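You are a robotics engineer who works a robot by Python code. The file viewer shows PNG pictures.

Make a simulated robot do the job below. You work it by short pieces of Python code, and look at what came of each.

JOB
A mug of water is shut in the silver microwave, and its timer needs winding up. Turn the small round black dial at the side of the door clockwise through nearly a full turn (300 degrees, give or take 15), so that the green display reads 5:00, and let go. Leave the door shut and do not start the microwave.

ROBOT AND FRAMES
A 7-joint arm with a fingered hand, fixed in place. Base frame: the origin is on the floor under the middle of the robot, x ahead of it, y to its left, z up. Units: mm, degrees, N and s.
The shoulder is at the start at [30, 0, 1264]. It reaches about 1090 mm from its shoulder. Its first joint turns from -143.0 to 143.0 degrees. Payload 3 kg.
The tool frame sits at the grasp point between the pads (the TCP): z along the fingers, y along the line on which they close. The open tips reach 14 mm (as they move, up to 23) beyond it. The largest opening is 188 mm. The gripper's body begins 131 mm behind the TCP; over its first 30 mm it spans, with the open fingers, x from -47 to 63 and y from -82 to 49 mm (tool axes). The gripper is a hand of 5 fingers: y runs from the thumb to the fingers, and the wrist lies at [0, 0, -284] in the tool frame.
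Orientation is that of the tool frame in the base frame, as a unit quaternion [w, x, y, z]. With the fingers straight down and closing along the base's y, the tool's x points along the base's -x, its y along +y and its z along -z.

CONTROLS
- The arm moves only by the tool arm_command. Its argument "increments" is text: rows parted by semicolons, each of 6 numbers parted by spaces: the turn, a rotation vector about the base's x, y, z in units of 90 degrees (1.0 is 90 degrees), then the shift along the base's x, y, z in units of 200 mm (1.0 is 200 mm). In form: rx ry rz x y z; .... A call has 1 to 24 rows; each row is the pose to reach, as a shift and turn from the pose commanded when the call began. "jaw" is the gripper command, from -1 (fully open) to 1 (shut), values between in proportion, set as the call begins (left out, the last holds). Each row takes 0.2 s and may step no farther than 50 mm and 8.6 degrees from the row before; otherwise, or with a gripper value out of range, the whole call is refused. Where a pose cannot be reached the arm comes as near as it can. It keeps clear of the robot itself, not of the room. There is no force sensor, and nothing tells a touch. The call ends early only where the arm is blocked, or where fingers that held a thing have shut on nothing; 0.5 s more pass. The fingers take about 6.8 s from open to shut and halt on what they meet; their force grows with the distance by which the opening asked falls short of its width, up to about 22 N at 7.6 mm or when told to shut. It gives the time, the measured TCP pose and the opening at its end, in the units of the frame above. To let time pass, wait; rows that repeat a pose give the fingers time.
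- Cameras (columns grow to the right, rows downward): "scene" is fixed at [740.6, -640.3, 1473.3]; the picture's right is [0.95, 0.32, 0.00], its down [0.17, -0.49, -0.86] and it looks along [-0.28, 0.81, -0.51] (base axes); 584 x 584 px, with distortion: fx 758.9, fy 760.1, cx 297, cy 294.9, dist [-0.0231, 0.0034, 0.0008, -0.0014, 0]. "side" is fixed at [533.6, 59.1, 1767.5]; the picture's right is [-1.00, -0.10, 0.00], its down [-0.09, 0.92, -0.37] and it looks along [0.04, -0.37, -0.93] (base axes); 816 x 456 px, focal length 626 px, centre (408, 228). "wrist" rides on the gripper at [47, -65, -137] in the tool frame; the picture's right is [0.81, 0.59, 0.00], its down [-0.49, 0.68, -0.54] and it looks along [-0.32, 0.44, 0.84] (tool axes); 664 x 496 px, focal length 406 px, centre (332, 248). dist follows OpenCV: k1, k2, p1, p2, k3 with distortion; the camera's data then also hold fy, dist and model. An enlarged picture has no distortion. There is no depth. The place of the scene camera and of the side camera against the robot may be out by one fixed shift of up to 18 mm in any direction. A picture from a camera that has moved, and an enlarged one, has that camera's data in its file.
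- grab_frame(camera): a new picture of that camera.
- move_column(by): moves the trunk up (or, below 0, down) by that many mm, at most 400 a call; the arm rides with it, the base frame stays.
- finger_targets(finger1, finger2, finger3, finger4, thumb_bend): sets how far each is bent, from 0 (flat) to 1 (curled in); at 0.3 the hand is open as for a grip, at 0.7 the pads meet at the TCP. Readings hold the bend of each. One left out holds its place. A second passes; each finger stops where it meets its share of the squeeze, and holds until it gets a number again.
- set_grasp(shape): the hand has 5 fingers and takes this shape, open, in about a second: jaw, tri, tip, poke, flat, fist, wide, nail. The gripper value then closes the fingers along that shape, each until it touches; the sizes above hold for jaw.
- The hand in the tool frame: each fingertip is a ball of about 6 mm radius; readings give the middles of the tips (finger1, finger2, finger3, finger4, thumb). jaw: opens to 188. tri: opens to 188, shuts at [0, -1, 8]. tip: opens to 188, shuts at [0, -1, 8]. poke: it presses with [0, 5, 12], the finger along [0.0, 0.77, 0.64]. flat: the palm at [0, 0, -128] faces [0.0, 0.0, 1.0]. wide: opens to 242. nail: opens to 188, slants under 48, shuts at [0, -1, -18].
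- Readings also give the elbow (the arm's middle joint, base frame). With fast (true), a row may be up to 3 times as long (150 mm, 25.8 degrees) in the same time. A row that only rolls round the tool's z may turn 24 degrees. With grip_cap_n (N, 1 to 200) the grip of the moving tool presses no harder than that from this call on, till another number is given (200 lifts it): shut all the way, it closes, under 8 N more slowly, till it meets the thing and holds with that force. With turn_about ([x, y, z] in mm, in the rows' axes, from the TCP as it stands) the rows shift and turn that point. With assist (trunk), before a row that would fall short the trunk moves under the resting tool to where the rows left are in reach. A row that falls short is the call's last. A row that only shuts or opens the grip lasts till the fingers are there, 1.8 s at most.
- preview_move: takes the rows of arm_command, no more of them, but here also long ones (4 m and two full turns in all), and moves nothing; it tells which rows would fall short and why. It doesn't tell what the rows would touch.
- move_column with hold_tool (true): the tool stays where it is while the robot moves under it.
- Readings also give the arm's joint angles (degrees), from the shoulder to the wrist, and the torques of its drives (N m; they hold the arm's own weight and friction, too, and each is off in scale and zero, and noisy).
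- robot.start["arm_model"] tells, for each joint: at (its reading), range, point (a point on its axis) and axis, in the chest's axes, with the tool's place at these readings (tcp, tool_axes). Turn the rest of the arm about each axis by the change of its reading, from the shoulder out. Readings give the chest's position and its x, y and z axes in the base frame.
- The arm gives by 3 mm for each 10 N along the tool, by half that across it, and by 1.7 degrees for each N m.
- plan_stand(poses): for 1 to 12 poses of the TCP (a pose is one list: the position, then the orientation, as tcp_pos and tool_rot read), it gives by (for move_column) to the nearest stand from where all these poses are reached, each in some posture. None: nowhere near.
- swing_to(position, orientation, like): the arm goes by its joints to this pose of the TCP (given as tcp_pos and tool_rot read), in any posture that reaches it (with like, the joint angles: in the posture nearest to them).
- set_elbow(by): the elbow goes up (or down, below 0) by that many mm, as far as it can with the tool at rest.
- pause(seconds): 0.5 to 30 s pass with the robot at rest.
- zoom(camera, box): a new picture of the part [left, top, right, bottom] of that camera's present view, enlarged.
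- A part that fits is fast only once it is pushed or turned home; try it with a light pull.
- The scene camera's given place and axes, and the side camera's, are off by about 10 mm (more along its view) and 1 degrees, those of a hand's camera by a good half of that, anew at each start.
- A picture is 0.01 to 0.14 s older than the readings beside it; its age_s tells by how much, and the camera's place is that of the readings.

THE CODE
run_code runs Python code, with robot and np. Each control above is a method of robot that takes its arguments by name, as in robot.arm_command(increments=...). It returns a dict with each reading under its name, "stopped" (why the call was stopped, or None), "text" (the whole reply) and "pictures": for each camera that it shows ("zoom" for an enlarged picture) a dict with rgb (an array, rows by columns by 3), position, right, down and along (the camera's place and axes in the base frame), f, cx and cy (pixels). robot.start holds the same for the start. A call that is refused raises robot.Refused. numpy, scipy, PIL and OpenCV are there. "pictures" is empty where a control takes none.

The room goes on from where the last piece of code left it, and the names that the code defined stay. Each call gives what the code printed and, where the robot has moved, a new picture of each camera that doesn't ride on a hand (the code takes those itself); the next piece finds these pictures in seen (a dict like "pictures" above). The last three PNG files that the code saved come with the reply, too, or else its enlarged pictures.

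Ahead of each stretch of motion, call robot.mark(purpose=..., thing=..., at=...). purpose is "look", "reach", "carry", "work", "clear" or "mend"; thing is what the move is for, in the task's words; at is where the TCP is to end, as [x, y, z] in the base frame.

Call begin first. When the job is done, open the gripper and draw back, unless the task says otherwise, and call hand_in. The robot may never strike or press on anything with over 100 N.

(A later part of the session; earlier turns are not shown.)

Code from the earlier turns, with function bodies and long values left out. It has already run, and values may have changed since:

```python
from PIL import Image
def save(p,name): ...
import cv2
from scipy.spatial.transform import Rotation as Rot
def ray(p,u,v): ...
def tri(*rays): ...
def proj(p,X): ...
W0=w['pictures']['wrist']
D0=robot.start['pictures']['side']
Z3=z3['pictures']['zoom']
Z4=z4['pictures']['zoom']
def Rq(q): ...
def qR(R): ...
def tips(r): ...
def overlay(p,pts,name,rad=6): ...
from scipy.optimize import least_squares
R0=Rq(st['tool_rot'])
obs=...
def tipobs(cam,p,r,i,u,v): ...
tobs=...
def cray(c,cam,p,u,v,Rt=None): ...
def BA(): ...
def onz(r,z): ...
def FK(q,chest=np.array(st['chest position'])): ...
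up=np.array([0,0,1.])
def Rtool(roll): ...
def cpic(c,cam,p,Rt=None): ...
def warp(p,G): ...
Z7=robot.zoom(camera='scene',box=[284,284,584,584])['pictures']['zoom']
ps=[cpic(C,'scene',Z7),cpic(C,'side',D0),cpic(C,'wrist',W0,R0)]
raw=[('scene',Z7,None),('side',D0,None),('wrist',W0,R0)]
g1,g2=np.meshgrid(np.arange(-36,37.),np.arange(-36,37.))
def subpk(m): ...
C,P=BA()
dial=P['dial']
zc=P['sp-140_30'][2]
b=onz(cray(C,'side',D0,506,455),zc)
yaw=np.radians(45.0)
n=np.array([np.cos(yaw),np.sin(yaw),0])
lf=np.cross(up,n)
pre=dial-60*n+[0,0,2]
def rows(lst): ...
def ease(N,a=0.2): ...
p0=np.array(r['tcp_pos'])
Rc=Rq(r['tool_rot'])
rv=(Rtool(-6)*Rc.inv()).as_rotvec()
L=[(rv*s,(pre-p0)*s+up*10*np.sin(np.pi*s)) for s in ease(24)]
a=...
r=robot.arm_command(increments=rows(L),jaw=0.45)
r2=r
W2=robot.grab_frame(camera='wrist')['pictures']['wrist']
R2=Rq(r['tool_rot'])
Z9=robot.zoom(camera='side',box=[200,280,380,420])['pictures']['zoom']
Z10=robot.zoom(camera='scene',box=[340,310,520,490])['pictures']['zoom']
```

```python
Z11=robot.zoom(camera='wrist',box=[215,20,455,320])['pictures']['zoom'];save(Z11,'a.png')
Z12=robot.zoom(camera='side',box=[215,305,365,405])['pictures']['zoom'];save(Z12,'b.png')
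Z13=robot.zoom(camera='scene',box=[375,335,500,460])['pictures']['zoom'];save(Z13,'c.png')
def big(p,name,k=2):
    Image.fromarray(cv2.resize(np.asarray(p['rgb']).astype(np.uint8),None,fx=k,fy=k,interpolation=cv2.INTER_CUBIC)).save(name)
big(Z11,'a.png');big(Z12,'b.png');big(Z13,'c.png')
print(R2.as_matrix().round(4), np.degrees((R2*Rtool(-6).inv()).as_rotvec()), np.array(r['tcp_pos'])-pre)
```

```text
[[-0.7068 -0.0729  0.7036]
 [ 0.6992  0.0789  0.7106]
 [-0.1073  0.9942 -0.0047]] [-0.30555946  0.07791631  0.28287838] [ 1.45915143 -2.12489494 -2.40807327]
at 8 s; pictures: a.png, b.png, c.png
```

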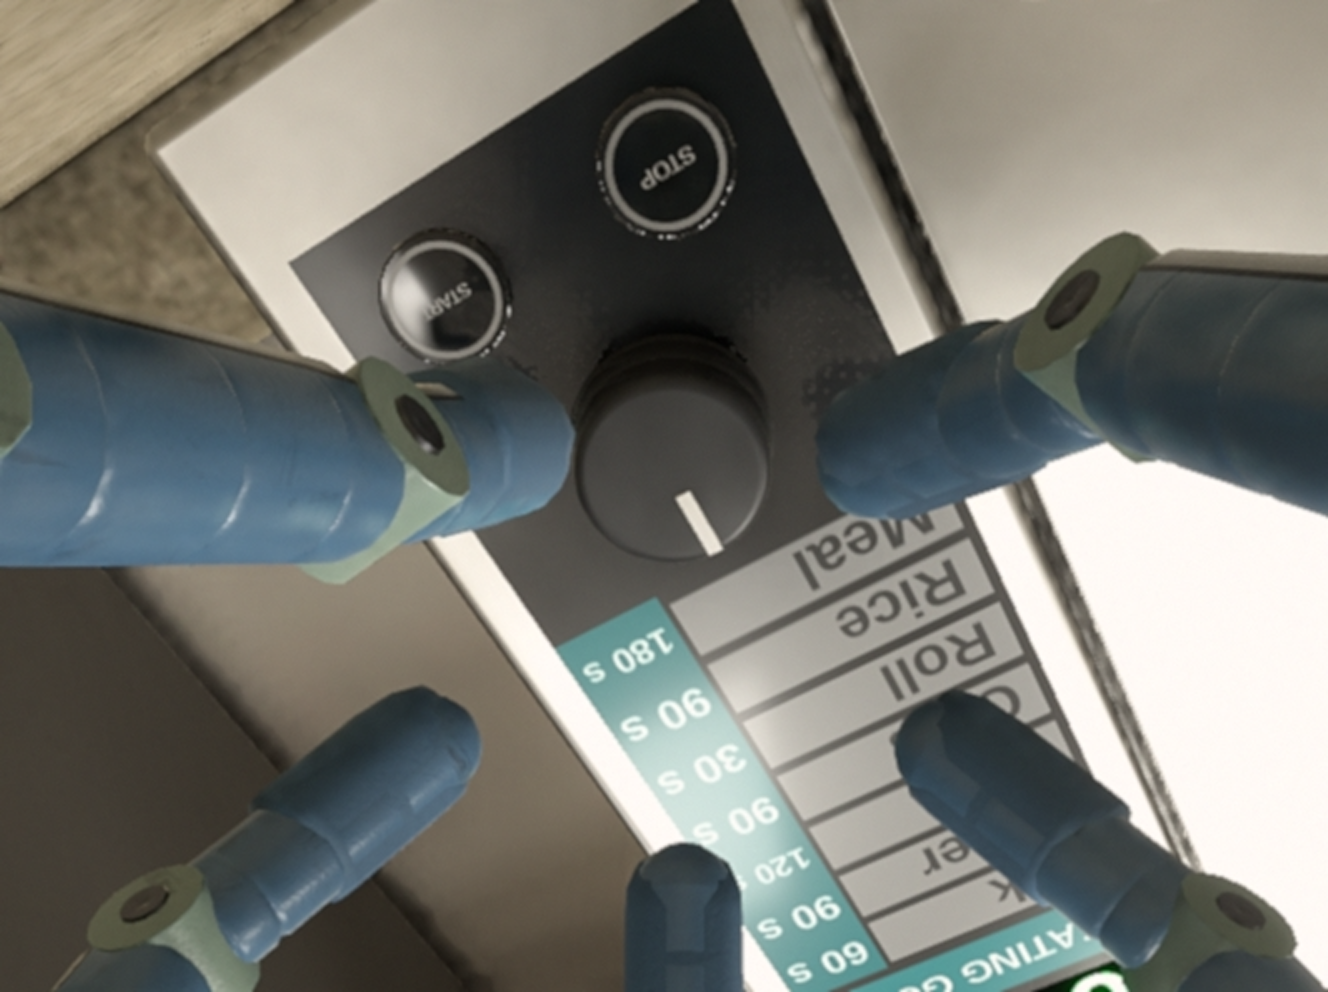

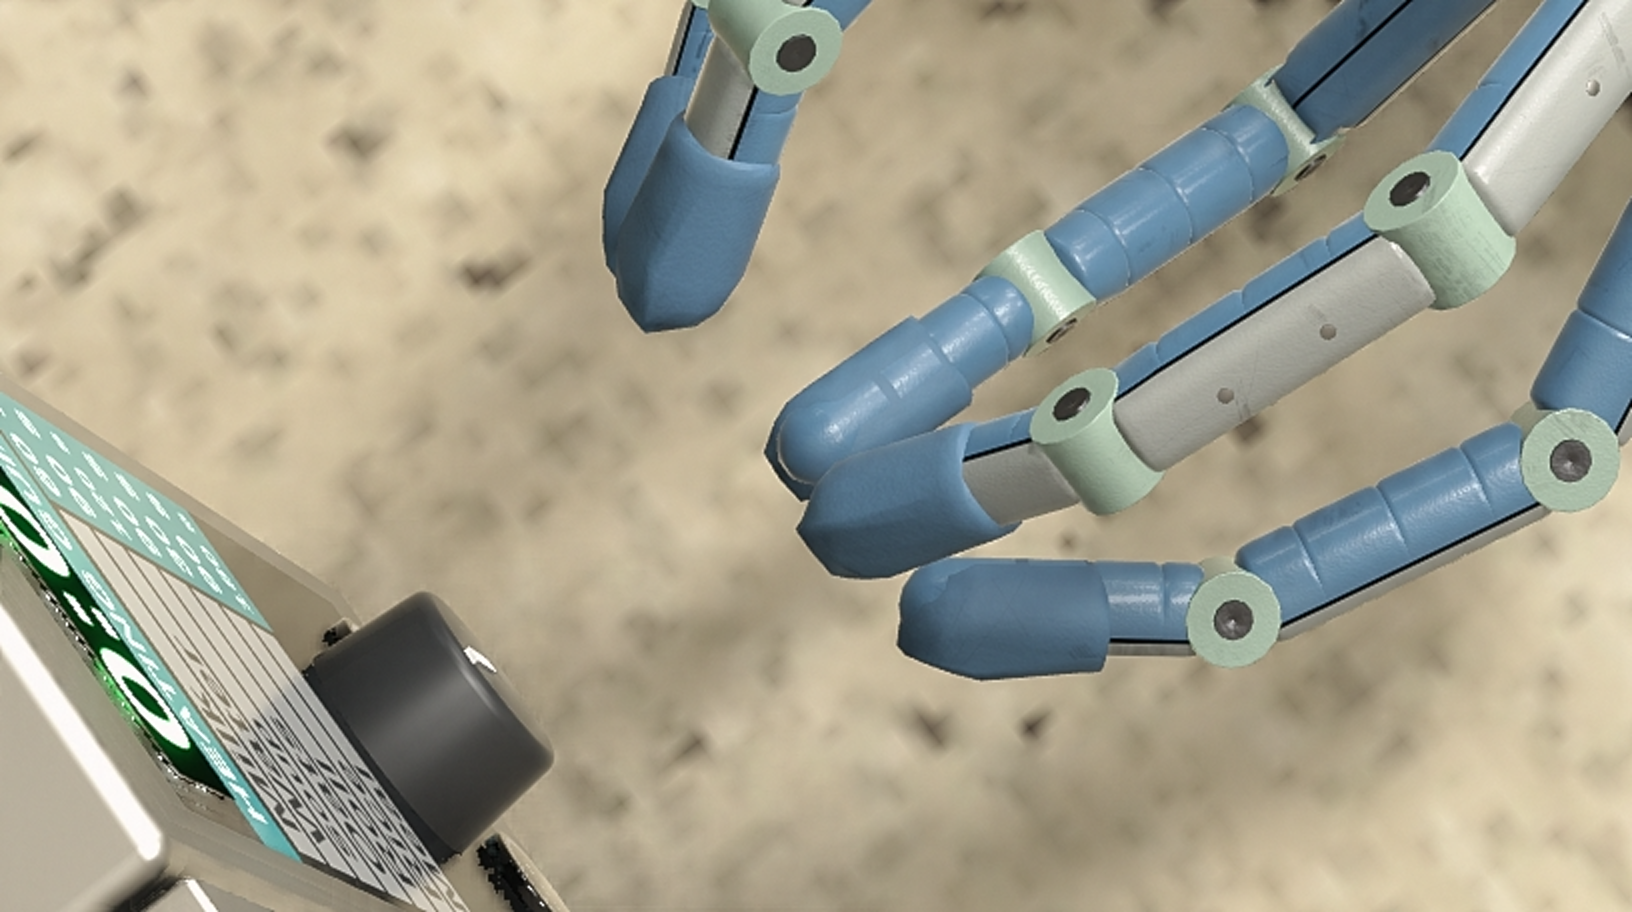

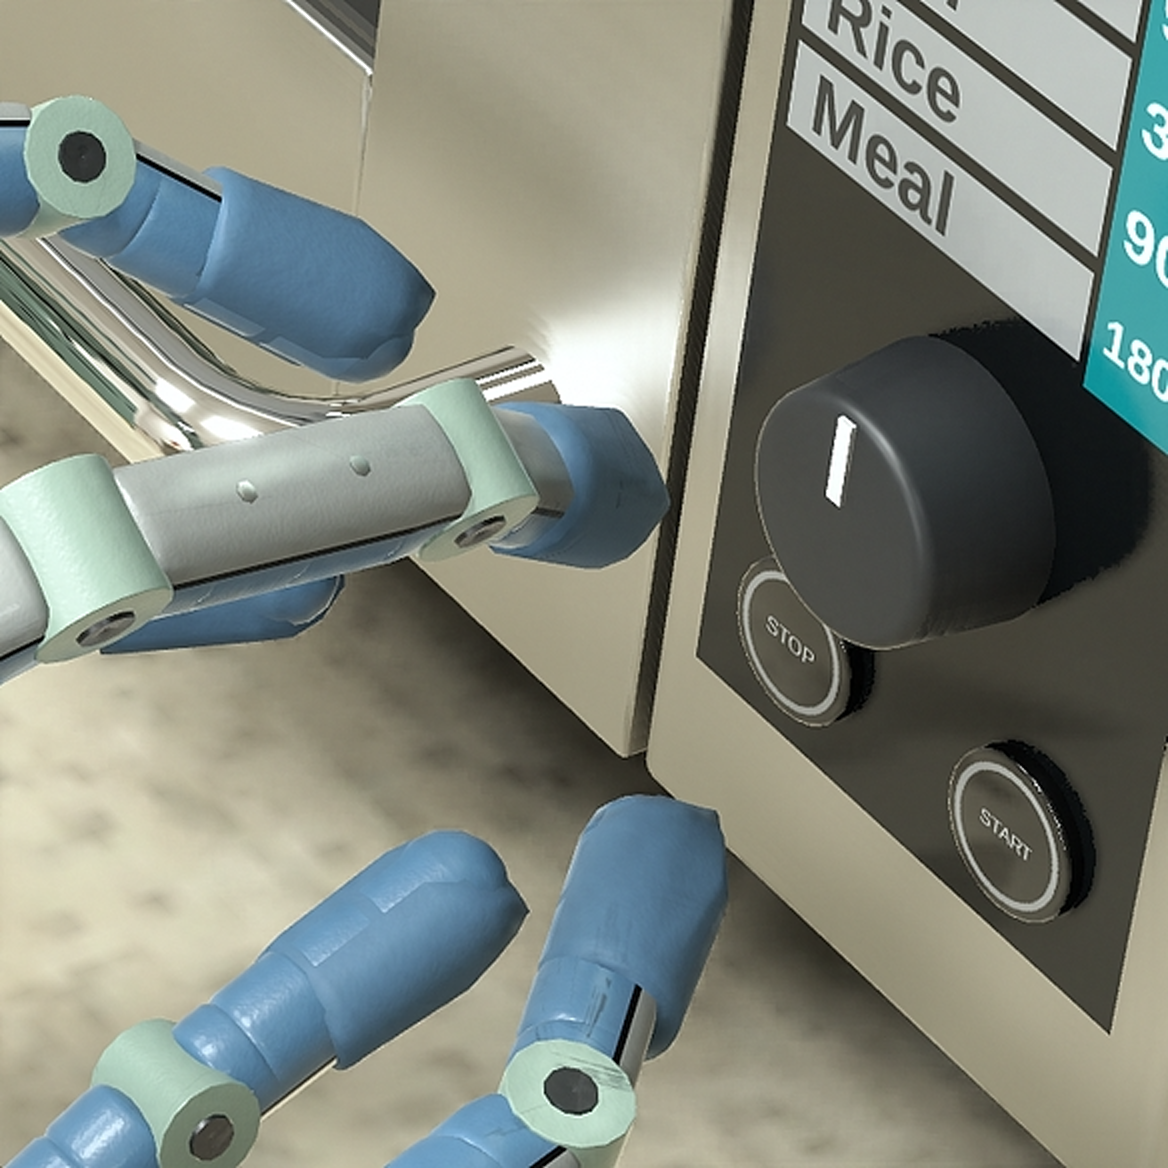

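```python
def h(cam,p,u,v): return (cam,p,u/2,v/2,R2)
ww=lambda u,v:h('wrist',Z11,u,v); sd_=lambda u,v:h('side',Z12,u,v); sc=lambda u,v:h('scene',Z13,u,v)
obs2={k:list(v) for k,v in obs.items()}
obs2['start']+=[ww(443,300),sc(1005,834)];obs2['stop']+=[ww(666,165),sc(791,641)]
obs2['panLR']=[ww(289,264),sc(1110,1034),('wrist',Z3,148,134,R0)]
obs2['tealR']+=[ww(556,648)];obs2['tealL']+=[ww(657,597),sc(1083,386),sd_(273,631)]
obs2['dial']=[ww(672,461),sc(838,517),sd_(492,675)]
obs2['mark']=[ww(715,552),sc(845,418),sd_(470,652)]
obs2['markin']=[ww(683,494),sc(833,502)]
obs2['meal']=[ww(669,605),sc(1078,361)]
obs2['dispTR']+=[('wrist',W2,408,358,R2)]
ang=np.radians([-18,54,126,198,270]);P2=np.array(r2['tcp_pos'])
hub=[(0,0,1,sd_(1232,620)),(1,0,1,sd_(1570,460)),(0,1,1,sd_(1072,403)),(1,1,1,sd_(1410,188)),(0,2,-1,sd_(795,51)),(0,4,1,sd_(1062,330)),(1,4,1,sd_(1311,166)),
 (0,1,1,sc(82,156)),(0,2,1,sc(480,531)),(1,2,1,sc(105,628)),(0,3,-1,sc(571,1089)),(0,4,-1,sc(211,1137)),
 (0,4,1,ww(419,423)),(0,0,-1,ww(1071,299)),(0,3,1,ww(145,902)),(0,1,-1,ww(1240,909)),
 (1,4,1,('wrist',W2,101,113,R2)),(1,0,-1,('wrist',W2,603,127,R2)),(1,3,-1,('scene',Z10,192,552,R2))]
balls=[(4,sd_(825,440)),(0,sd_(948,605)),(1,sc(355,322)),(4,sc(450,890)),(3,sc(648,857)),(2,ww(686,891)),(3,ww(435,745)),(1,ww(943,752)),(4,ww(520,445)),(0,ww(872,458))]
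def BA2():
    names=list(obs2);X0=[tri(*[cray(C,*o) for o in obs2[k]])[0] for k in names];M=29
    def res(x,pr=False):
        c=x[:23];r=[]
        for j,k in enumerate(names):
            X=x[M+3*j:M+3+3*j]
            for o in obs2[k]:
                oo,d=cray(c,*o);far=o[0]=='wrist' and o[4] is R0
                r+=list(np.cross(X-oo,d)/(2 if (k=='hroot' or far) else 0.5))
        for cam,p,u,v,Rt,Pp,ft in tobs:
            rad=np.array([ft[0],ft[1],0]);rad/=np.linalg.norm(rad)
            oo,d=cray(c,cam,p,u,v,Rt);r+=list(np.cross(Pp+Rt.apply(ft+c[21]*rad+[0,0,c[22]])-oo,d)/2.5)
        for k,i,s,o in hub:
            rho,ze,ta=x[23+3*k:26+3*k];a=ang[i]
            X=P2+R2.apply([rho*np.cos(a)-s*ta*np.sin(a),rho*np.sin(a)+s*ta*np.cos(a),ze])
            oo,d=cray(c,*o);e=np.cross(X-oo,d);r+=list(e/0.4)
            if pr:print('hub',k,i,o[0],round(np.linalg.norm(e),2),end='; ')
        for i,o in balls:
            X=P2+R2.apply([31.6*np.cos(ang[i]),31.6*np.sin(ang[i]),7.0]);oo,d=cray(c,*o);e=np.cross(X-oo,d);r+=list(e/0.8)
            if pr:print('ball',i,o[0],round(np.linalg.norm(e),2),end='; ')
        return np.r_[r,c/np.array([8,8,8,.7,.7,.7]*2+[4,4,4,.4,.4,.4]+[7,7,7]+[3,3])]
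    s=least_squares(res,np.r_[C,50,-25,9,60,-70,10,np.ravel(X0)]);res(s.x,True)
    sd=np.sqrt(np.diag(np.linalg.inv(s.jac.T@s.jac)))
    print('\ncost',s.cost,s.x[:M].round(2))
    Pn={k:s.x[M+3*j:M+3+3*j] for j,k in enumerate(names)}
    j=names.index('dial');print('dial',Pn['dial'],sd[M+3*j:M+3+3*j])
    return s.x[:23],Pn,s.x[23:29]
C2,Pn,HB=BA2();dial=Pn['dial'];B=np.c_[n,lf,up]
for k in Pn: print(k,((Pn[k]-dial)@B).round(1))
print('tcp rel',(P2-dial)@B)
print('nail thumb',R2.inv().apply(tri(cray(C2,*sc(529,911)),cray(C2,*sd_(770,465)))[0]-P2))
print('nail f2',R2.inv().apply(tri(cray(C2,*sc(435,294)),cray(C2,*sd_(797,531)))[0]-P2))
print('nail f3',R2.inv().apply(tri(cray(C2,*sc(670,503)),cray(C2,*sd_(647,332)))[0]-P2))
a=onz(cray(C2,*sd_(420,590)),dial[2]);b=onz(cray(C2,*sd_(553,765)),dial[2]);print('rim',(a-dial)@B,(b-dial)@B)
a=onz(cray(C2,*sd_(315,660)),dial[2]);b=onz(cray(C2,*sd_(452,858)),dial[2]);print('base',(a-dial)@B,(b-dial)@B)
a=onz(cray(C2,'scene',Z4,145,44),Pn['doorTR'][2]);print('door dir',np.degrees(np.arctan2(*(a-Pn['doorTR'])[1::-1])))
Z14=robot.zoom(camera='side',box=[370,250,470,330])['pictures']['zoom'];overlay(cpic(C2,'side',Z14),[P2+R2.apply(np.array([47,-65,-137])+C2[12:15])],'a.png',rad=10)
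```

```text
hub 0 0 side 2.46; hub 1 0 side 1.39; hub 0 1 side 0.97; hub 1 1 side 0.75; hub 0 2 side 0.97; hub 0 4 side 3.71; hub 1 4 side 0.91; hub 0 1 scene 0.47; hub 0 2 scene 1.08; hub 1 2 scene 1.23; hub 0 3 scene 2.66; hub 0 4 scene 3.64; hub 0 4 wrist 7.8; hub 0 0 wrist 2.65; hub 0 3 wrist 2.18; hub 0 1 wrist 1.64; hub 1 4 wrist 2.56; hub 1 0 wrist 1.27; hub 1 3 scene 0.24; ball 4 side 0.54; ball 0 side 0.68; ball 1 scene 1.59; ball 4 scene 1.93; ball 3 scene 0.96; ball 2 wrist 0.09; ball 3 wrist 0.08; ball 1 wrist 0.54; ball 4 wrist 1.35; ball 0 wrist 0.91; 
cost 467.5722853770062 [-7.930e+00  8.600e+00 -4.900e-01 -1.800e-01 -1.860e+00 -1.490e+00
 -3.060e+00 -1.189e+01 -1.506e+01  4.100e-01 -8.900e-01  1.700e-01
 -6.970e+00 -2.150e+00  1.326e+01 -4.600e-01 -3.000e-01 -4.900e-01
 -8.410e+00 -2.520e+00 -1.191e+01 -4.000e-02  5.620e+00  5.372e+01
 -2.201e+01  6.080e+00  6.857e+01 -6.764e+01  7.180e+00]
dial [ 721.06053386  -36.63553965 1004.91844916] [0.45718321 0.46131145 0.45959218]
start [ 13.3 -19.  -32.7]
stop [ 13.   16.7 -33.2]
panLL [ 16.3  33.4 -49.3]
tealR [ 14.9 -34.9  23.9]
tealL [ 15.  -15.6  23.6]
doorLR [ 18.   44.  -72.9]
dial [0. 0. 0.]
mark [-1.6 -0.5 14.3]
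dispTL [ 11.8  31.7 156. ]
dispTR [ 12.6 -28.9 156.6]
doorTR [ 12.7  45.6 178. ]
hroot [ 17.6  67.6 -35.2]
sp-140_-60 [-135.   -60.5  -98.2]
sp-140_30 [-135.9   27.4  -99.5]
sp-70_-60 [-66.4 -60.  -97.8]
sp-70_20 [-67.2  18.2 -99.1]
sp-40_-120 [ -36.3 -118.5  -96.8]
sp-130_-280 [-122.7 -280.7 -104.6]
sp-130_-170 [-123.9 -170.7 -102.8]
sp-130_100 [-126.8   95.9 -100.8]
sp20_-130 [  22.8 -127.8  -96.3]
panLR [ 16.  -36.  -47.2]
markin [-1.9 -0.8  3.9]
meal [ 14.4 -14.5  25.9]
tcp rel [-56.37408404  -1.41699001   6.28155084]
nail thumb [ -2.74904715 -37.83984918  15.62941309]
nail f2 [16.05604248 26.54176038 13.7647541 ]
nail f3 [-17.23677876  19.93959566  15.59217698]
rim [  0.77809547 -14.86543783   0.        ] [-0.08680063 13.98828047  0.        ]
base [ 16.04364541 -16.02769342   0.        ] [16.19047919 15.37754376  0.        ]
door dir 137.36994689307272
at 8 s; pictures: a.png
```

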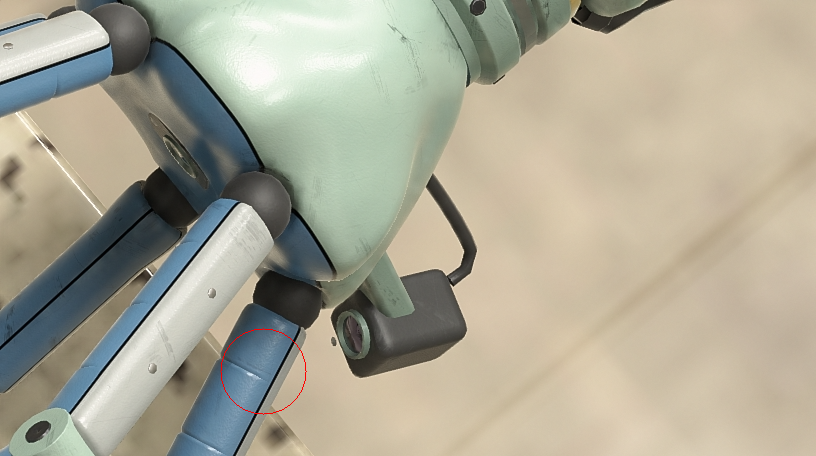

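```python
def BA3():
    names=list(obs2);X0=[tri(*[cray(C,*o) for o in obs2[k]])[0] for k in names];M=29+30
    def res(x,pr=False):
        c=x[:23];r=[];D=x[29:59].reshape(2,5,3);Q={k:x[M+3*j:M+3+3*j] for j,k in enumerate(names)}
        for k in names:
            for o in obs2[k]:
                oo,d=cray(c,*o);far=o[0]=='wrist' and o[4] is R0;e=np.cross(Q[k]-oo,d)
                r+=list(e/(2 if (k=='hroot' or far) else 0.5))
                if pr and np.linalg.norm(e)>1:print(k,o[0],far,round(np.linalg.norm(e),2),end='; ')
        for cam,p,u,v,Rt,Pp,ft in tobs:
            rad=np.array([ft[0],ft[1],0]);rad/=np.linalg.norm(rad)
            oo,d=cray(c,cam,p,u,v,Rt);e=np.cross(Pp+Rt.apply(ft+c[21]*rad+[0,0,c[22]])-oo,d);r+=list(e/2.5)
            if pr:print('oldtip',cam,round(np.linalg.norm(e),2),end='; ')
        for k,i,s,o in hub:
            rho,ze,ta=x[23+3*k:26+3*k]+D[k,i];a=ang[i]
            X=P2+R2.apply([rho*np.cos(a)-s*ta*np.sin(a),rho*np.sin(a)+s*ta*np.cos(a),ze])
            oo,d=cray(c,*o);e=np.cross(X-oo,d);r+=list(e/0.4)
            if pr:print('hub',k,i,o[0],round(np.linalg.norm(e),2),end='; ')
        for i,o in balls:
            X=P2+R2.apply([31.6*np.cos(ang[i]),31.6*np.sin(ang[i]),7.0]);oo,d=cray(c,*o);e=np.cross(X-oo,d);r+=list(e/0.8)
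            if pr:print('ball',i,o[0],round(np.linalg.norm(e),2),end='; ')
        oo,d=cray(c,'side',Z14,345,337);r+=list(np.cross(P2+R2.apply(np.array([47,-65,-137])+c[12:15])-oo,d)/6)
        zs=np.array([Q[k][2] for k in names if k.startswith('sp')]);r+=list((zs-zs.mean())/0.7)
        return np.r_[r,c/np.array([8,8,8,.7,.7,.7]*2+[4,4,4,.4,.4,.4]+[7,7,7]+[3,3]),(D/np.array([4,4,1])).ravel()]
    s=least_squares(res,np.r_[C,50,-25,7,65,-70,8,np.zeros(30),np.ravel(X0)]);res(s.x,True)
    sd=np.sqrt(np.diag(np.linalg.inv(s.jac.T@s.jac)))
    print('\ncost',s.cost,s.x[:29].round(2),s.x[29:59].reshape(2,5,3).round(1))
    Pn={k:s.x[M+3*j:M+3+3*j] for j,k in enumerate(names)}
    j=names.index('dial');print('dial',Pn['dial'],sd[M+3*j:M+3+3*j])
    return s.x[:23],Pn,s.x[23:59]
np.set_printoptions(suppress=True,linewidth=160)
C2,Pn,HB=BA3();dial=Pn['dial']
for k in Pn: print(k,((Pn[k]-dial)@B).round(1))
print('tcp rel',(P2-dial)@B)
print('nail thumb',R2.inv().apply(tri(cray(C2,*sc(529,911)),cray(C2,*sd_(770,465)))[0]-P2))
print('nail f2',R2.inv().apply(tri(cray(C2,*sc(435,294)),cray(C2,*sd_(797,531)))[0]-P2))
print('nail f3',R2.inv().apply(tri(cray(C2,*sc(670,503)),cray(C2,*sd_(647,332)))[0]-P2))
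a=onz(cray(C2,*sd_(420,590)),dial[2]);b=onz(cray(C2,*sd_(553,765)),dial[2]);print('rim',(a-dial)@B,(b-dial)@B)
a=onz(cray(C2,*sd_(315,660)),dial[2]);b=onz(cray(C2,*sd_(452,858)),dial[2]);print('base',(a-dial)@B,(b-dial)@B)
a=onz(cray(C2,'scene',Z4,145,44),Pn['doorTR'][2]);print('door dir',np.degrees(np.arctan2(*(a-Pn['doorTR'])[1::-1])))
overlay(cpic(C2,'side',Z14),[P2+R2.apply(np.array([47,-65,-137])+C2[12:15]),P2+R2.apply([0,0,-128])],'a.png',rad=10)
overlay(cpic(C2,'side',Z12),list(tips(r2))+[dial],'b.png');overlay(cpic(C2,'scene',Z13),list(tips(r2))+[dial],'c.png')
```

```text
hroot side False 1.87; hroot wrist True 1.05; sp20_-130 wrist True 1.16; oldtip side 2.41; oldtip side 0.71; oldtip side 0.36; oldtip side 2.53; oldtip scene 1.7; oldtip scene 1.08; oldtip scene 1.51; oldtip wrist 3.27; oldtip wrist 1.92; oldtip wrist 2.17; hub 0 0 side 0.02; hub 1 0 side 0.1; hub 0 1 side 0.08; hub 1 1 side 0.01; hub 0 2 side 0.02; hub 0 4 side 0.21; hub 1 4 side 0.14; hub 0 1 scene 0.14; hub 0 2 scene 0.04; hub 1 2 scene 0.01; hub 0 3 scene 0.28; hub 0 4 scene 0.25; hub 0 4 wrist 0.26; hub 0 0 wrist 0.04; hub 0 3 wrist 0.27; hub 0 1 wrist 0.15; hub 1 4 wrist 0.18; hub 1 0 wrist 0.11; hub 1 3 scene 0.01; ball 4 side 0.43; ball 0 side 0.73; ball 1 scene 0.7; ball 4 scene 0.58; ball 3 scene 0.71; ball 2 wrist 0.57; ball 3 wrist 0.54; ball 1 wrist 0.77; ball 4 wrist 1.16; ball 0 wrist 0.35; 
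cost 38.724523368813344 [ -4.67  -1.41  -1.11   0.17  -0.76  -1.44   1.63  -0.49 -10.6   -0.41  -0.01  -0.19  -6.81  -1.9   12.25  -0.4   -0.24  -0.54  -2.32  -1.45  -8.97   0.9
   3.49  53.99 -21.91   6.48  68.93 -68.06   7.08] [[[ 1.9  1.3  0.3]
  [ 2.3  1.  -0. ]
  [ 1.5  1.3 -0.3]
  [ 1.9  1.2  0.1]
  [-7.6 -4.8 -0.1]]

 [[-0.9  0.4  0.3]
  [-0.5  0.3  0. ]
  [ 0.1 -0.2 -0. ]
  [-0.5  0.4  0. ]
  [ 1.8 -1.  -0.3]]]
dial [ 721.20107417  -36.21971189 1005.77500618] [0.46745809 0.47393547 0.49293255]
start [ 12.9 -18.8 -33.1]
stop [ 12.9  17.4 -33.3]
panLL [ 15.2  33.8 -48.1]
tealR [ 15.3 -35.3  23.8]
tealL [ 15.4 -15.9  23.6]
doorLR [ 16.   44.4 -71.1]
dial [0. 0. 0.]
mark [-1.4 -0.6 14.4]
dispTL [ 15.2  31.5 157.1]
dispTR [ 15.1 -29.8 157.9]
doorTR [ 16.6  45.5 179.5]
hroot [ 16.8  68.2 -34.5]
sp-140_-60 [-138.4  -60.5  -97. ]
sp-140_30 [-138.9   28.3  -97.2]
sp-70_-60 [-69.3 -60.1 -97. ]
sp-70_20 [-69.8  18.9 -97.2]
sp-40_-120 [ -39.3 -119.2  -97. ]
sp-130_-280 [-127.3 -278.5  -97.2]
sp-130_-170 [-127.9 -169.5  -97.2]
sp-130_100 [-129.5   97.4  -97.3]
sp20_-130 [  20.1 -128.7  -97. ]
panLR [ 15.3 -35.9 -47.8]
markin [-1.6 -0.6  3.9]
meal [ 15.  -14.8  25.9]
tcp rel [-56.76749567  -1.61164764   5.42499382]
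nail thumb [ -2.63571075 -36.22170578  14.91613419]
nail f2 [16.28086789 28.37984138 14.46540507]
nail f3 [-17.43852935  21.12713385  16.08110412]
rim [  0.53147731 -15.14201204   0.        ] [-0.15200246 13.89398868  0.        ]
base [ 15.84908457 -16.31501937   0.        ] [16.19840834 15.27377622  0.        ]
door dir 135.72255391811146
at 8 s; pictures: a.png, b.png, c.png
```

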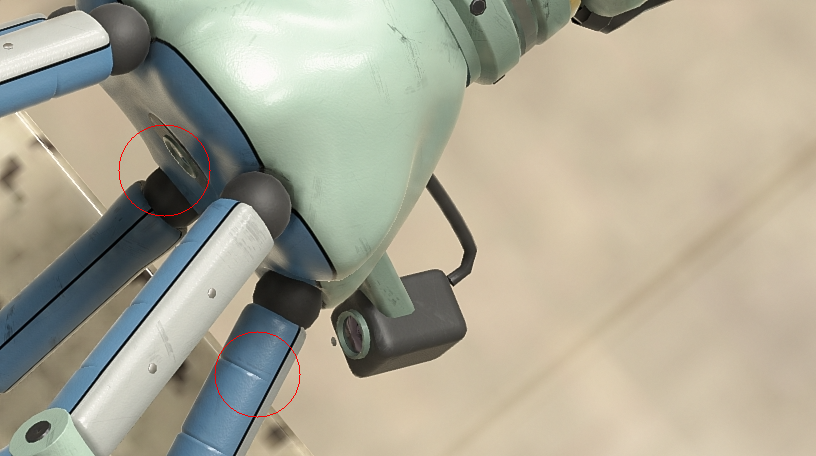

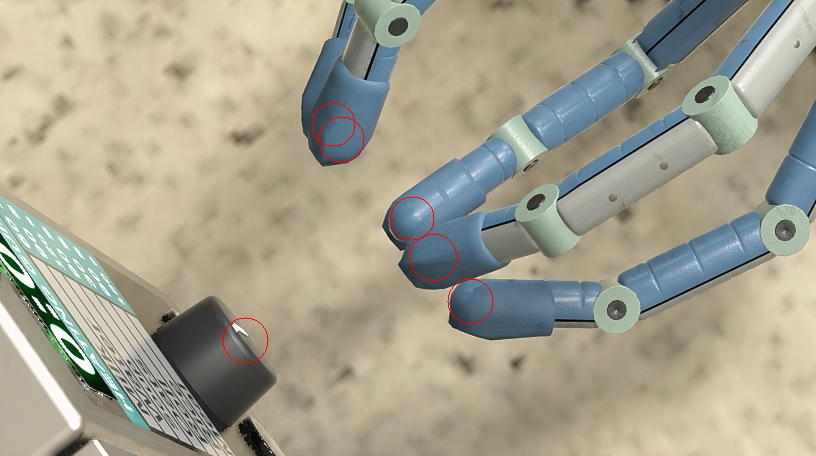

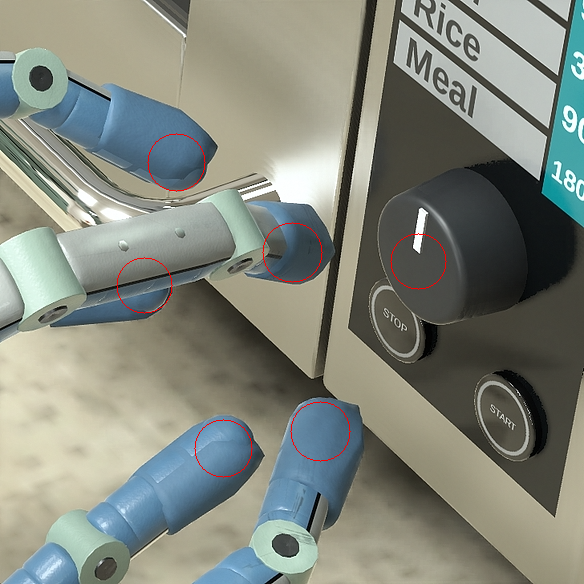

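```python
pz=cpic(C2,'side',Z14)
cr=np.array([0.809,0.588,0]);cd=np.array([-0.493,0.679,-0.544]);ca=np.array([-0.32,0.44,0.839]);er=np.array([0.588,-0.809,0])
def toolplane(u,v,t=0):
    o,d=ray(pz,u,v);o=R2.inv().apply(o-P2);d=R2.inv().apply(d);X=o+d*(t-o@cr)/(d@cr);return X
lens=toolplane(353,335);print('lens',lens,lens@er);X=toolplane(452,280);print('cable root',X,X@er);X=toolplane(470,262);print('cable',X,X@er);X=toolplane(400,313);print('strut',X,X@er)
im=cv2.resize(np.asarray(Z14['rgb']).astype(np.uint8),None,fx=3,fy=3,interpolation=cv2.INTER_CUBIC)
c0=lens-1.5*ca
cs=np.array([c0+a*10*cr+b*8*cd-l*ca for a in(-1,1) for b in(-1,1) for l in(0,24)])
uv=[proj(pz,P2+R2.apply(x))*3 for x in cs]
for i in range(8):
    for j in (1,2,4):
        if not i&j: cv2.line(im,tuple(int(x) for x in uv[i]),tuple(int(x) for x in uv[i|j]),(255,0,0),1)
Image.fromarray(im[480:1250,850:1600]).save('a.png')
print(cs.round(1))
for ro in(-10,-6,-2,290,294,298,302,310):print(ro,Rtool(ro).apply(cs)[:,2].min().round(1))
```

```text
lens [  47.3813613   -65.18966206 -147.64933247] 80.59867705493181
cable root [  51.53786619  -70.90839073 -174.98374952] 87.6691534164938
cable [  51.00323233  -70.17281455 -180.90011492] 86.7597075861444
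strut [  50.00297607  -68.79661164 -160.07772781] 85.05820874727752
[[  43.7  -77.2 -144.6]
 [  51.4  -87.7 -164.7]
 [  35.8  -66.3 -153.3]
 [  43.5  -76.9 -173.4]
 [  59.9  -65.4 -144.6]
 [  67.6  -76.  -164.7]
 [  52.   -54.5 -153.3]
 [  59.7  -65.1 -173.4]]
-10 -95.3
-6 -92.6
-2 -89.5
290 -89.5
294 -92.6
298 -95.3
302 -97.6
310 -100.6
at 8 s; pictures: a.png
```

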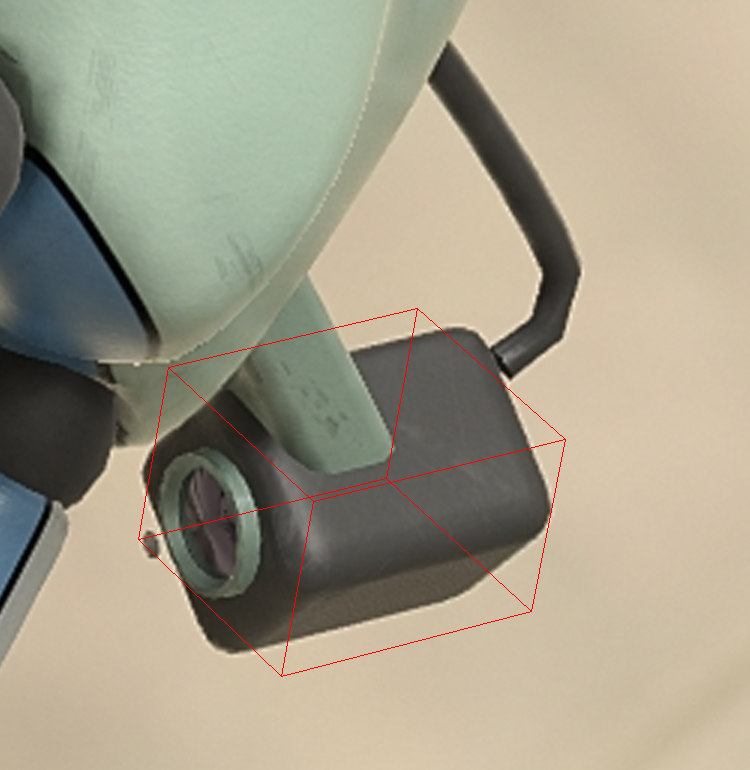

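```python
yaw=np.radians(45.3);n=np.array([np.cos(yaw),np.sin(yaw),0]);lf=np.cross(up,n);B=np.c_[n,lf,up]
dial=Pn['dial']-0.5*lf
tilt=Rot.from_rotvec(lf*np.radians(1.0));print(tilt.apply(n))
tg=dial-6.5*n+0.3*up
robot.mark(purpose='reach',thing='small round black dial',at=[float(x) for x in dial-2.5*n])
rv=(tilt*Rtool(-6)*R2.inv()).as_rotvec();d=tg-P2
L=[(rv*min(1,s*1.5),(d@n)*n*s+(d-(d@n)*n)*min(1,s*1.3)) for s in ease(8,0.4)]
r=robot.arm_command(increments=rows(L),jaw=0.54);print(r['text']);r3=r
def look(r):
    global Za,Zb,Zc
    Rt=Rq(r['tool_rot']);pts=list(tips(r))
    print('tcp rel',((np.array(r['tcp_pos'])-dial)@B).round(1),'z axis',(Rt.apply([0,0,1])@B).round(4));print(((tips(r)-dial)@B).round(1))
    Za=robot.zoom(camera='wrist',box=[200,110,470,330])['pictures']['zoom'];overlay(cpic(C2,'wrist',Za,Rt),pts+[dial],'a.png')
    Zb=robot.zoom(camera='side',box=[200,345,320,425])['pictures']['zoom'];overlay(cpic(C2,'side',Zb),pts,'b.png')
    Zc=robot.zoom(camera='scene',box=[410,330,525,445])['pictures']['zoom'];overlay(cpic(C2,'scene',Zc),pts,'c.png')
look(r)
```

```text
[ 0.70328757  0.71069122 -0.01745241]
time: 10.1
tcp_pos: [715.0, -40.3, 1006.9]
tool_rot: [0.301, 0.238, 0.671, 0.634]
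width: 44.3
shape: jaw
bend: [0.61, 0.61, 0.61, 0.61, 0.6]
fingertips: [[25.6, -9.0, 7.1], [16.1, 22.7, 6.9], [-15.3, 22.4, 8.3], [-26.3, -7.2, 7.1], [-0.2, -28.1, 6.4]]
joint angles: [2.9, 29.2, 23.7, 12.9, 84.2, 30.5, -145.9]
joint torques: [0.32, -15.48, -1.37, -1.9, 1.41, 0.88, 0.21]
elbow: [370.0, -206.4, 1167.1]
joints allow a turn about the tool's z of: [320.0, -40.0]
trunk travel left (down, up): [-172.0, 318.0]
chest position: [-0.9, 1.0, 1148.3]
chest axes: [[1.0, 0.0, -0.0001], [0.0, 1.0, -0.0001], [0.0001, 0.0001, 1.0]]
tcp rel [-7.3  2.   1.1] z axis [ 0.9999 -0.0039 -0.0143]
[[ -0.2  26.6 -10.5]
 [  0.   20.3  22. ]
 [  1.3 -10.9  24.9]
 [ -0.3 -24.9  -3.5]
 [ -1.3  -1.1 -26.9]]
at 10 s; pictures: scene, side, a.png, b.png, c.png
```

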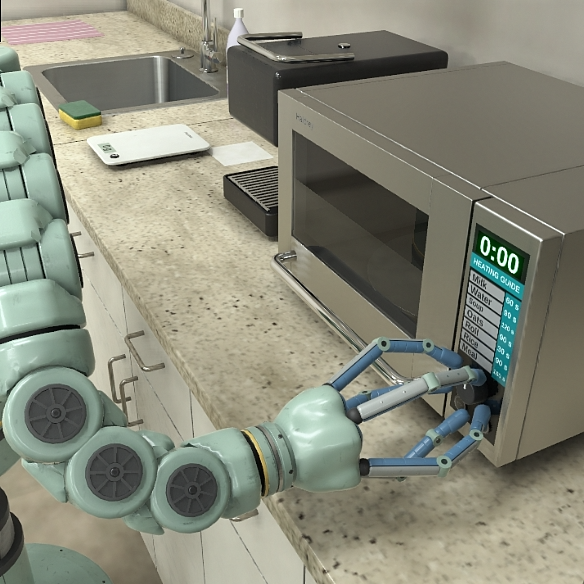

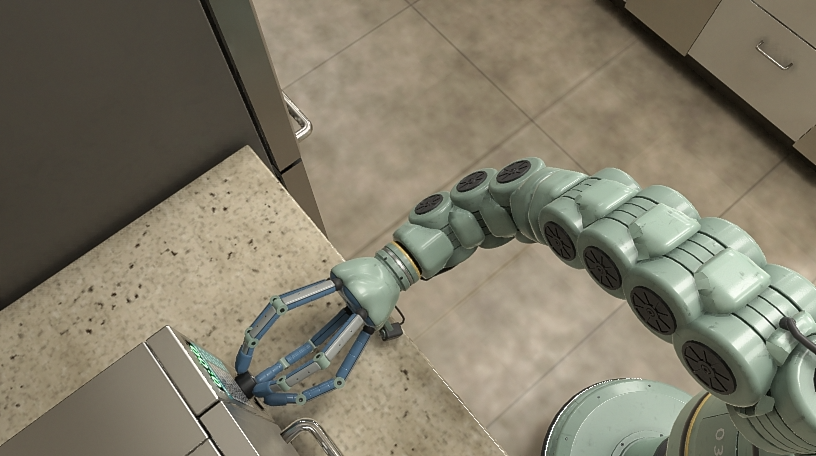

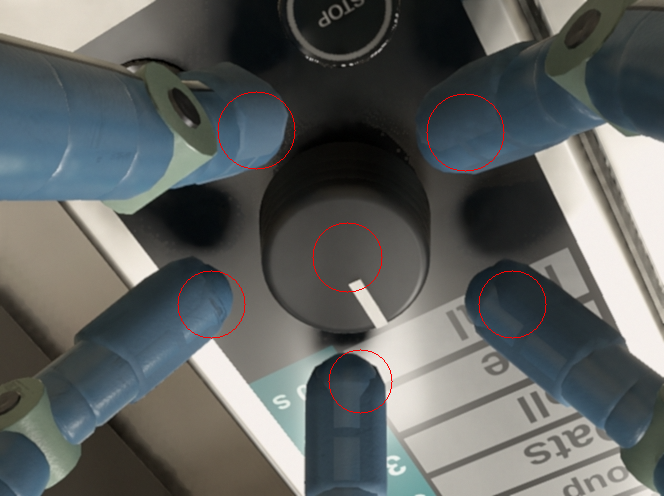

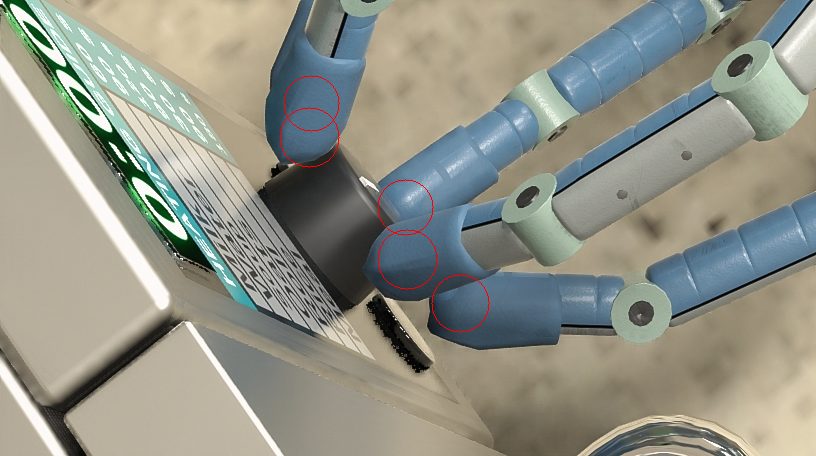

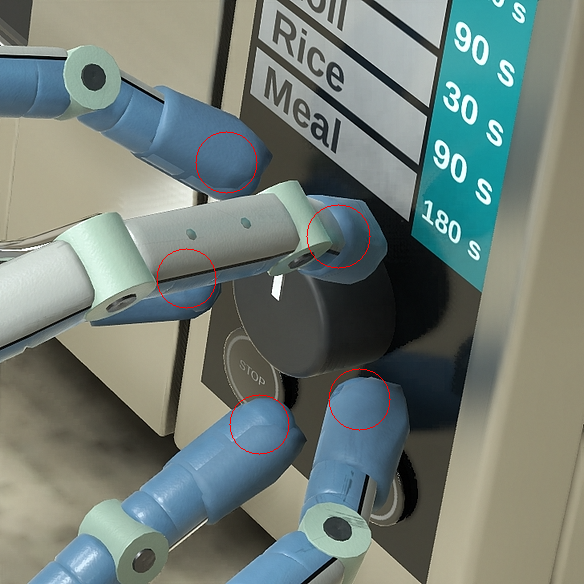

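```python
R3=Rq(r3['tool_rot']);P3=np.array(r3['tcp_pos']);D=HB[6:].reshape(2,5,3)
hub3=[(0,0,1,('side',Zb,640,313)),(0,1,1,('side',Zb,528,196)),(1,1,1,('side',Zb,740,65)),(0,4,1,('side',Zb,559,133)),
 (0,1,1,('scene',Zc,93,77)),(0,2,1,('scene',Zc,303,258)),(1,2,1,('scene',Zc,121,303)),(0,3,-1,('scene',Zc,338,529)),(0,4,-1,('scene',Zc,143,561)),
 (0,4,1,('wrist',Za,184,106,R3)),(0,0,-1,('wrist',Za,582,28,R3))]
def f(x):
    t=x[:3];e=[]
    for k,i,s,o in hub3:
        rho,ze,ta=HB[3*k:3*k+3]+D[k,i]+[x[3+2*k],x[4+2*k],0];a=ang[i]
        X=P3+(0 if o[0]=='wrist' else t)+R3.apply([rho*np.cos(a)-s*ta*np.sin(a),rho*np.sin(a)+s*ta*np.cos(a),ze])
        oo,d=cray(C2,*o);e+=list(np.cross(X-oo,d))
    for k,u,v in(('mark',381,324),('markin',357,284),('dial',345,260)):
        oo,d=cray(C2,'wrist',Za,u,v,R3);e+=list(np.cross(Pn[k]-oo-t,d))
    return e
s=least_squares(f,np.zeros(7));print(s.x.round(2),s.cost,'tcp rel seen',(P3+s.x[:3]-dial)@B)
off=(P3+s.x[:3]-dial)
```

```text
[ 0.53 -0.53 -0.6  -3.65  0.83 -3.57  1.66] 11.159412796826487 tcp rel seen [-7.26514232  1.28844433  0.52855175]
at 10 s; pictures: none, as the robot has not moved
```

```python
d=-2.6*n-off
r=robot.arm_command(increments=rows([(np.zeros(3),d*0.6),(np.zeros(3),d)]));print(r['tcp_pos'],((np.array(r['tcp_pos'])-dial)@B).round(1))
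r=robot.arm_command(increments='0 0 0 0 0 0',jaw=1,grip_cap_n=18);print(r['text']);r4=r
look(r)
```

```text
[721.0, -38.0, 1007.6] [-1.4 -0.6  1.8]
time: 12.5
tcp_pos: [721.0, -37.8, 1007.7]
tool_rot: [0.302, 0.237, 0.67, 0.635]
width: 25.8
shape: jaw
bend: [0.66, 0.65, 0.65, 0.66, 0.65]
fingertips: [[16.3, -4.6, 6.7], [9.6, 14.6, 6.8], [-9.9, 13.9, 7.3], [-16.0, -4.8, 7.3], [0.4, -16.7, 7.6]]
joint angles: [2.7, 29.4, 23.4, 12.7, 85.2, 30.5, -145.6]
joint torques: [0.8, -9.87, -1.39, -0.05, 0.81, -0.81, 0.26]
elbow: [373.6, -203.6, 1166.4]
joints allow a turn about the tool's z of: [320.0, -40.0]
trunk travel left (down, up): [-172.0, 318.0]
chest position: [-1.1, 0.9, 1148.4]
chest axes: [[1.0, 0.0, 0.0001], [0.0, 1.0, 0.0], [-0.0001, 0.0, 1.0]]
tcp rel [-1.3 -0.5  1.9] z axis [ 0.9999 -0.0038 -0.0106]
[[  5.4  15.2  -4.4]
 [  5.7  10.6  15.4]
 [  6.2  -8.9  16.7]
 [  5.9 -16.9  -1.3]
 [  6.2  -1.8 -14.8]]
at 13 s; pictures: scene, side, a.png, b.png, c.png
```

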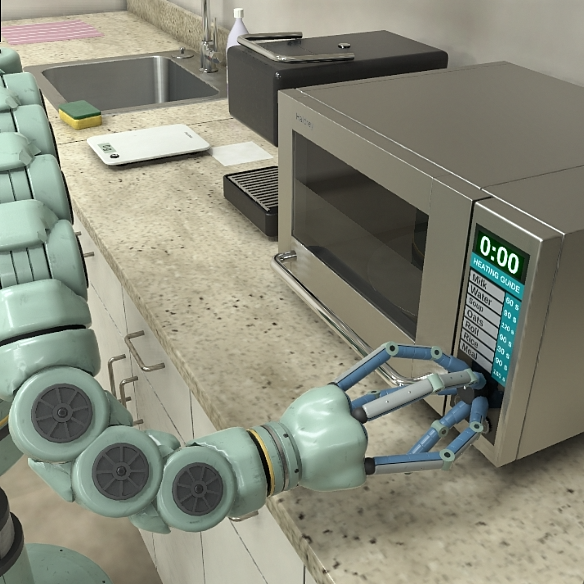

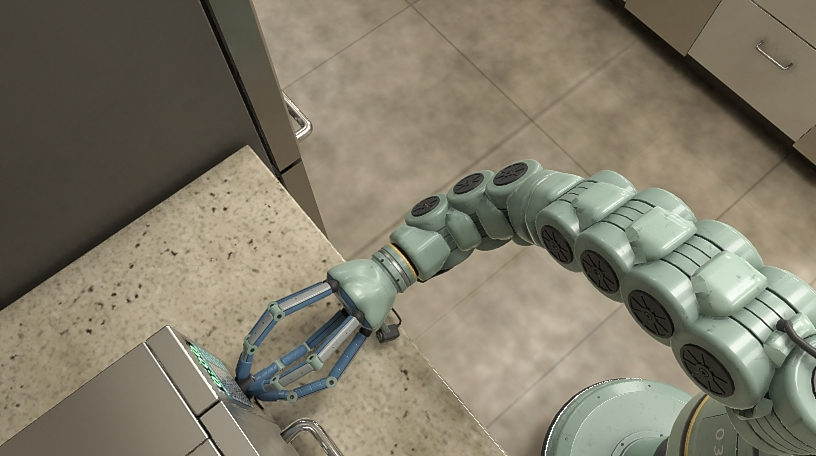

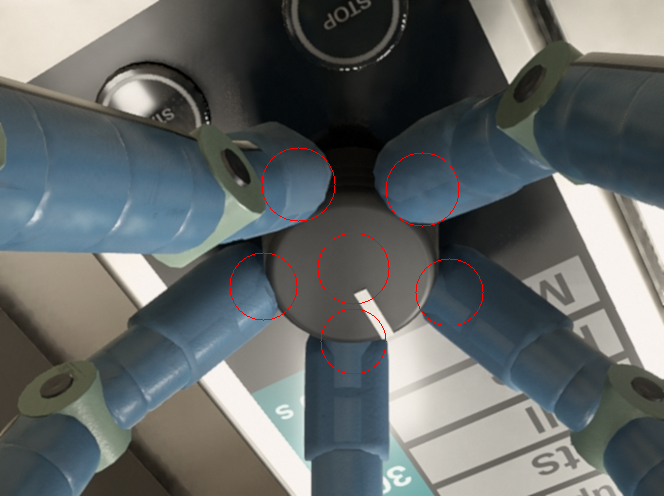

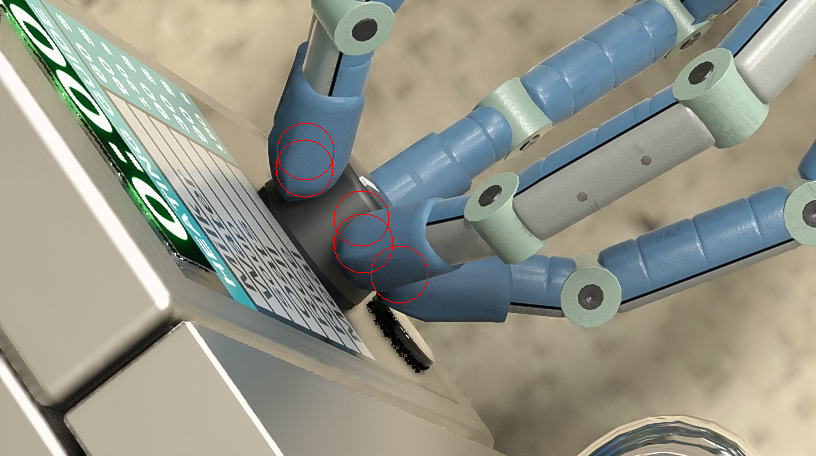

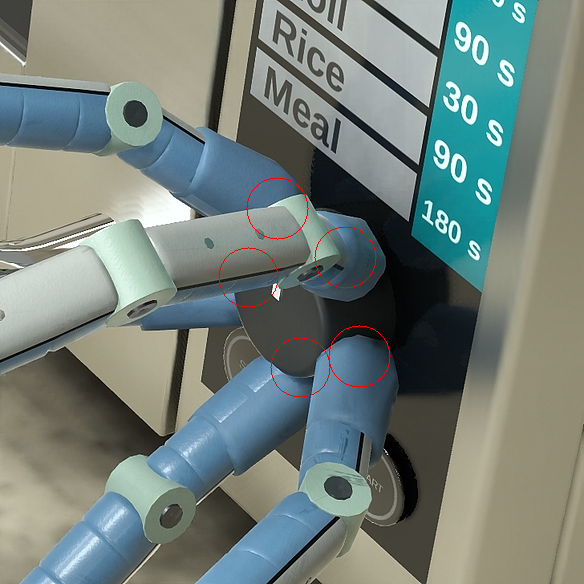

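```python
axis=Rot.from_rotvec(rv).apply([np.cos(np.radians(45)),np.sin(np.radians(45)),0]);print(axis@B)
robot.mark(purpose='work',thing='small round black dial',at=[float(x) for x in r4['tcp_pos']])
L=[(axis*np.radians(150)*s,np.zeros(3)) for s in ease(20,0.1)]
pv=robot.preview_move(increments=rows(L));print(pv['text'])
r=robot.arm_command(increments=rows(L));print(r['text']);r5=r
look(r)
```

```text
[ 0.99990679 -0.00494376 -0.01272709]
every row is in reach
fingertips at the last pose, as now bent (base frame): [[732.0, -40.0, 1020.0], [737.0, -45.0, 1001.0], [725.0, -34.0, 990.0], [714.0, -22.0, 1001.0], [718.0, -26.0, 1020.0]]
time: 17.0
tcp_pos: [719.3, -38.4, 1008.2]
tool_rot: [-0.535, 0.709, -0.056, 0.457]
width: 25.8
shape: jaw
bend: [0.66, 0.65, 0.65, 0.66, 0.65]
fingertips: [[16.3, -4.6, 6.7], [9.6, 14.6, 6.8], [-9.9, 13.9, 7.3], [-16.0, -4.8, 7.3], [0.4, -16.7, 7.6]]
joint angles: [24.6, 28.1, 7.7, 15.7, 93.1, 28.5, -3.2]
joint torques: [0.43, -9.16, -1.7, 1.43, 0.57, -3.74, 0.23]
elbow: [376.8, -231.6, 1178.5]
joints allow a turn about the tool's z of: [170.0, -190.0]
trunk travel left (down, up): [-172.0, 318.0]
chest position: [-1.4, 0.8, 1148.4]
chest axes: [[1.0, 0.0, 0.0004], [0.0, 1.0, 0.0001], [-0.0004, -0.0001, 1.0]]
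tcp rel [-2.9  0.3  2.4] z axis [ 0.9999 -0.0056 -0.0107]
[[  3.9 -10.2  15.7]
 [  3.8 -16.1  -3.8]
 [  4.2   0.1 -14.7]
 [  4.4  16.   -3.2]
 [  4.9   9.8  16.1]]
at 17 s; pictures: scene, side, a.png, b.png, c.png
```

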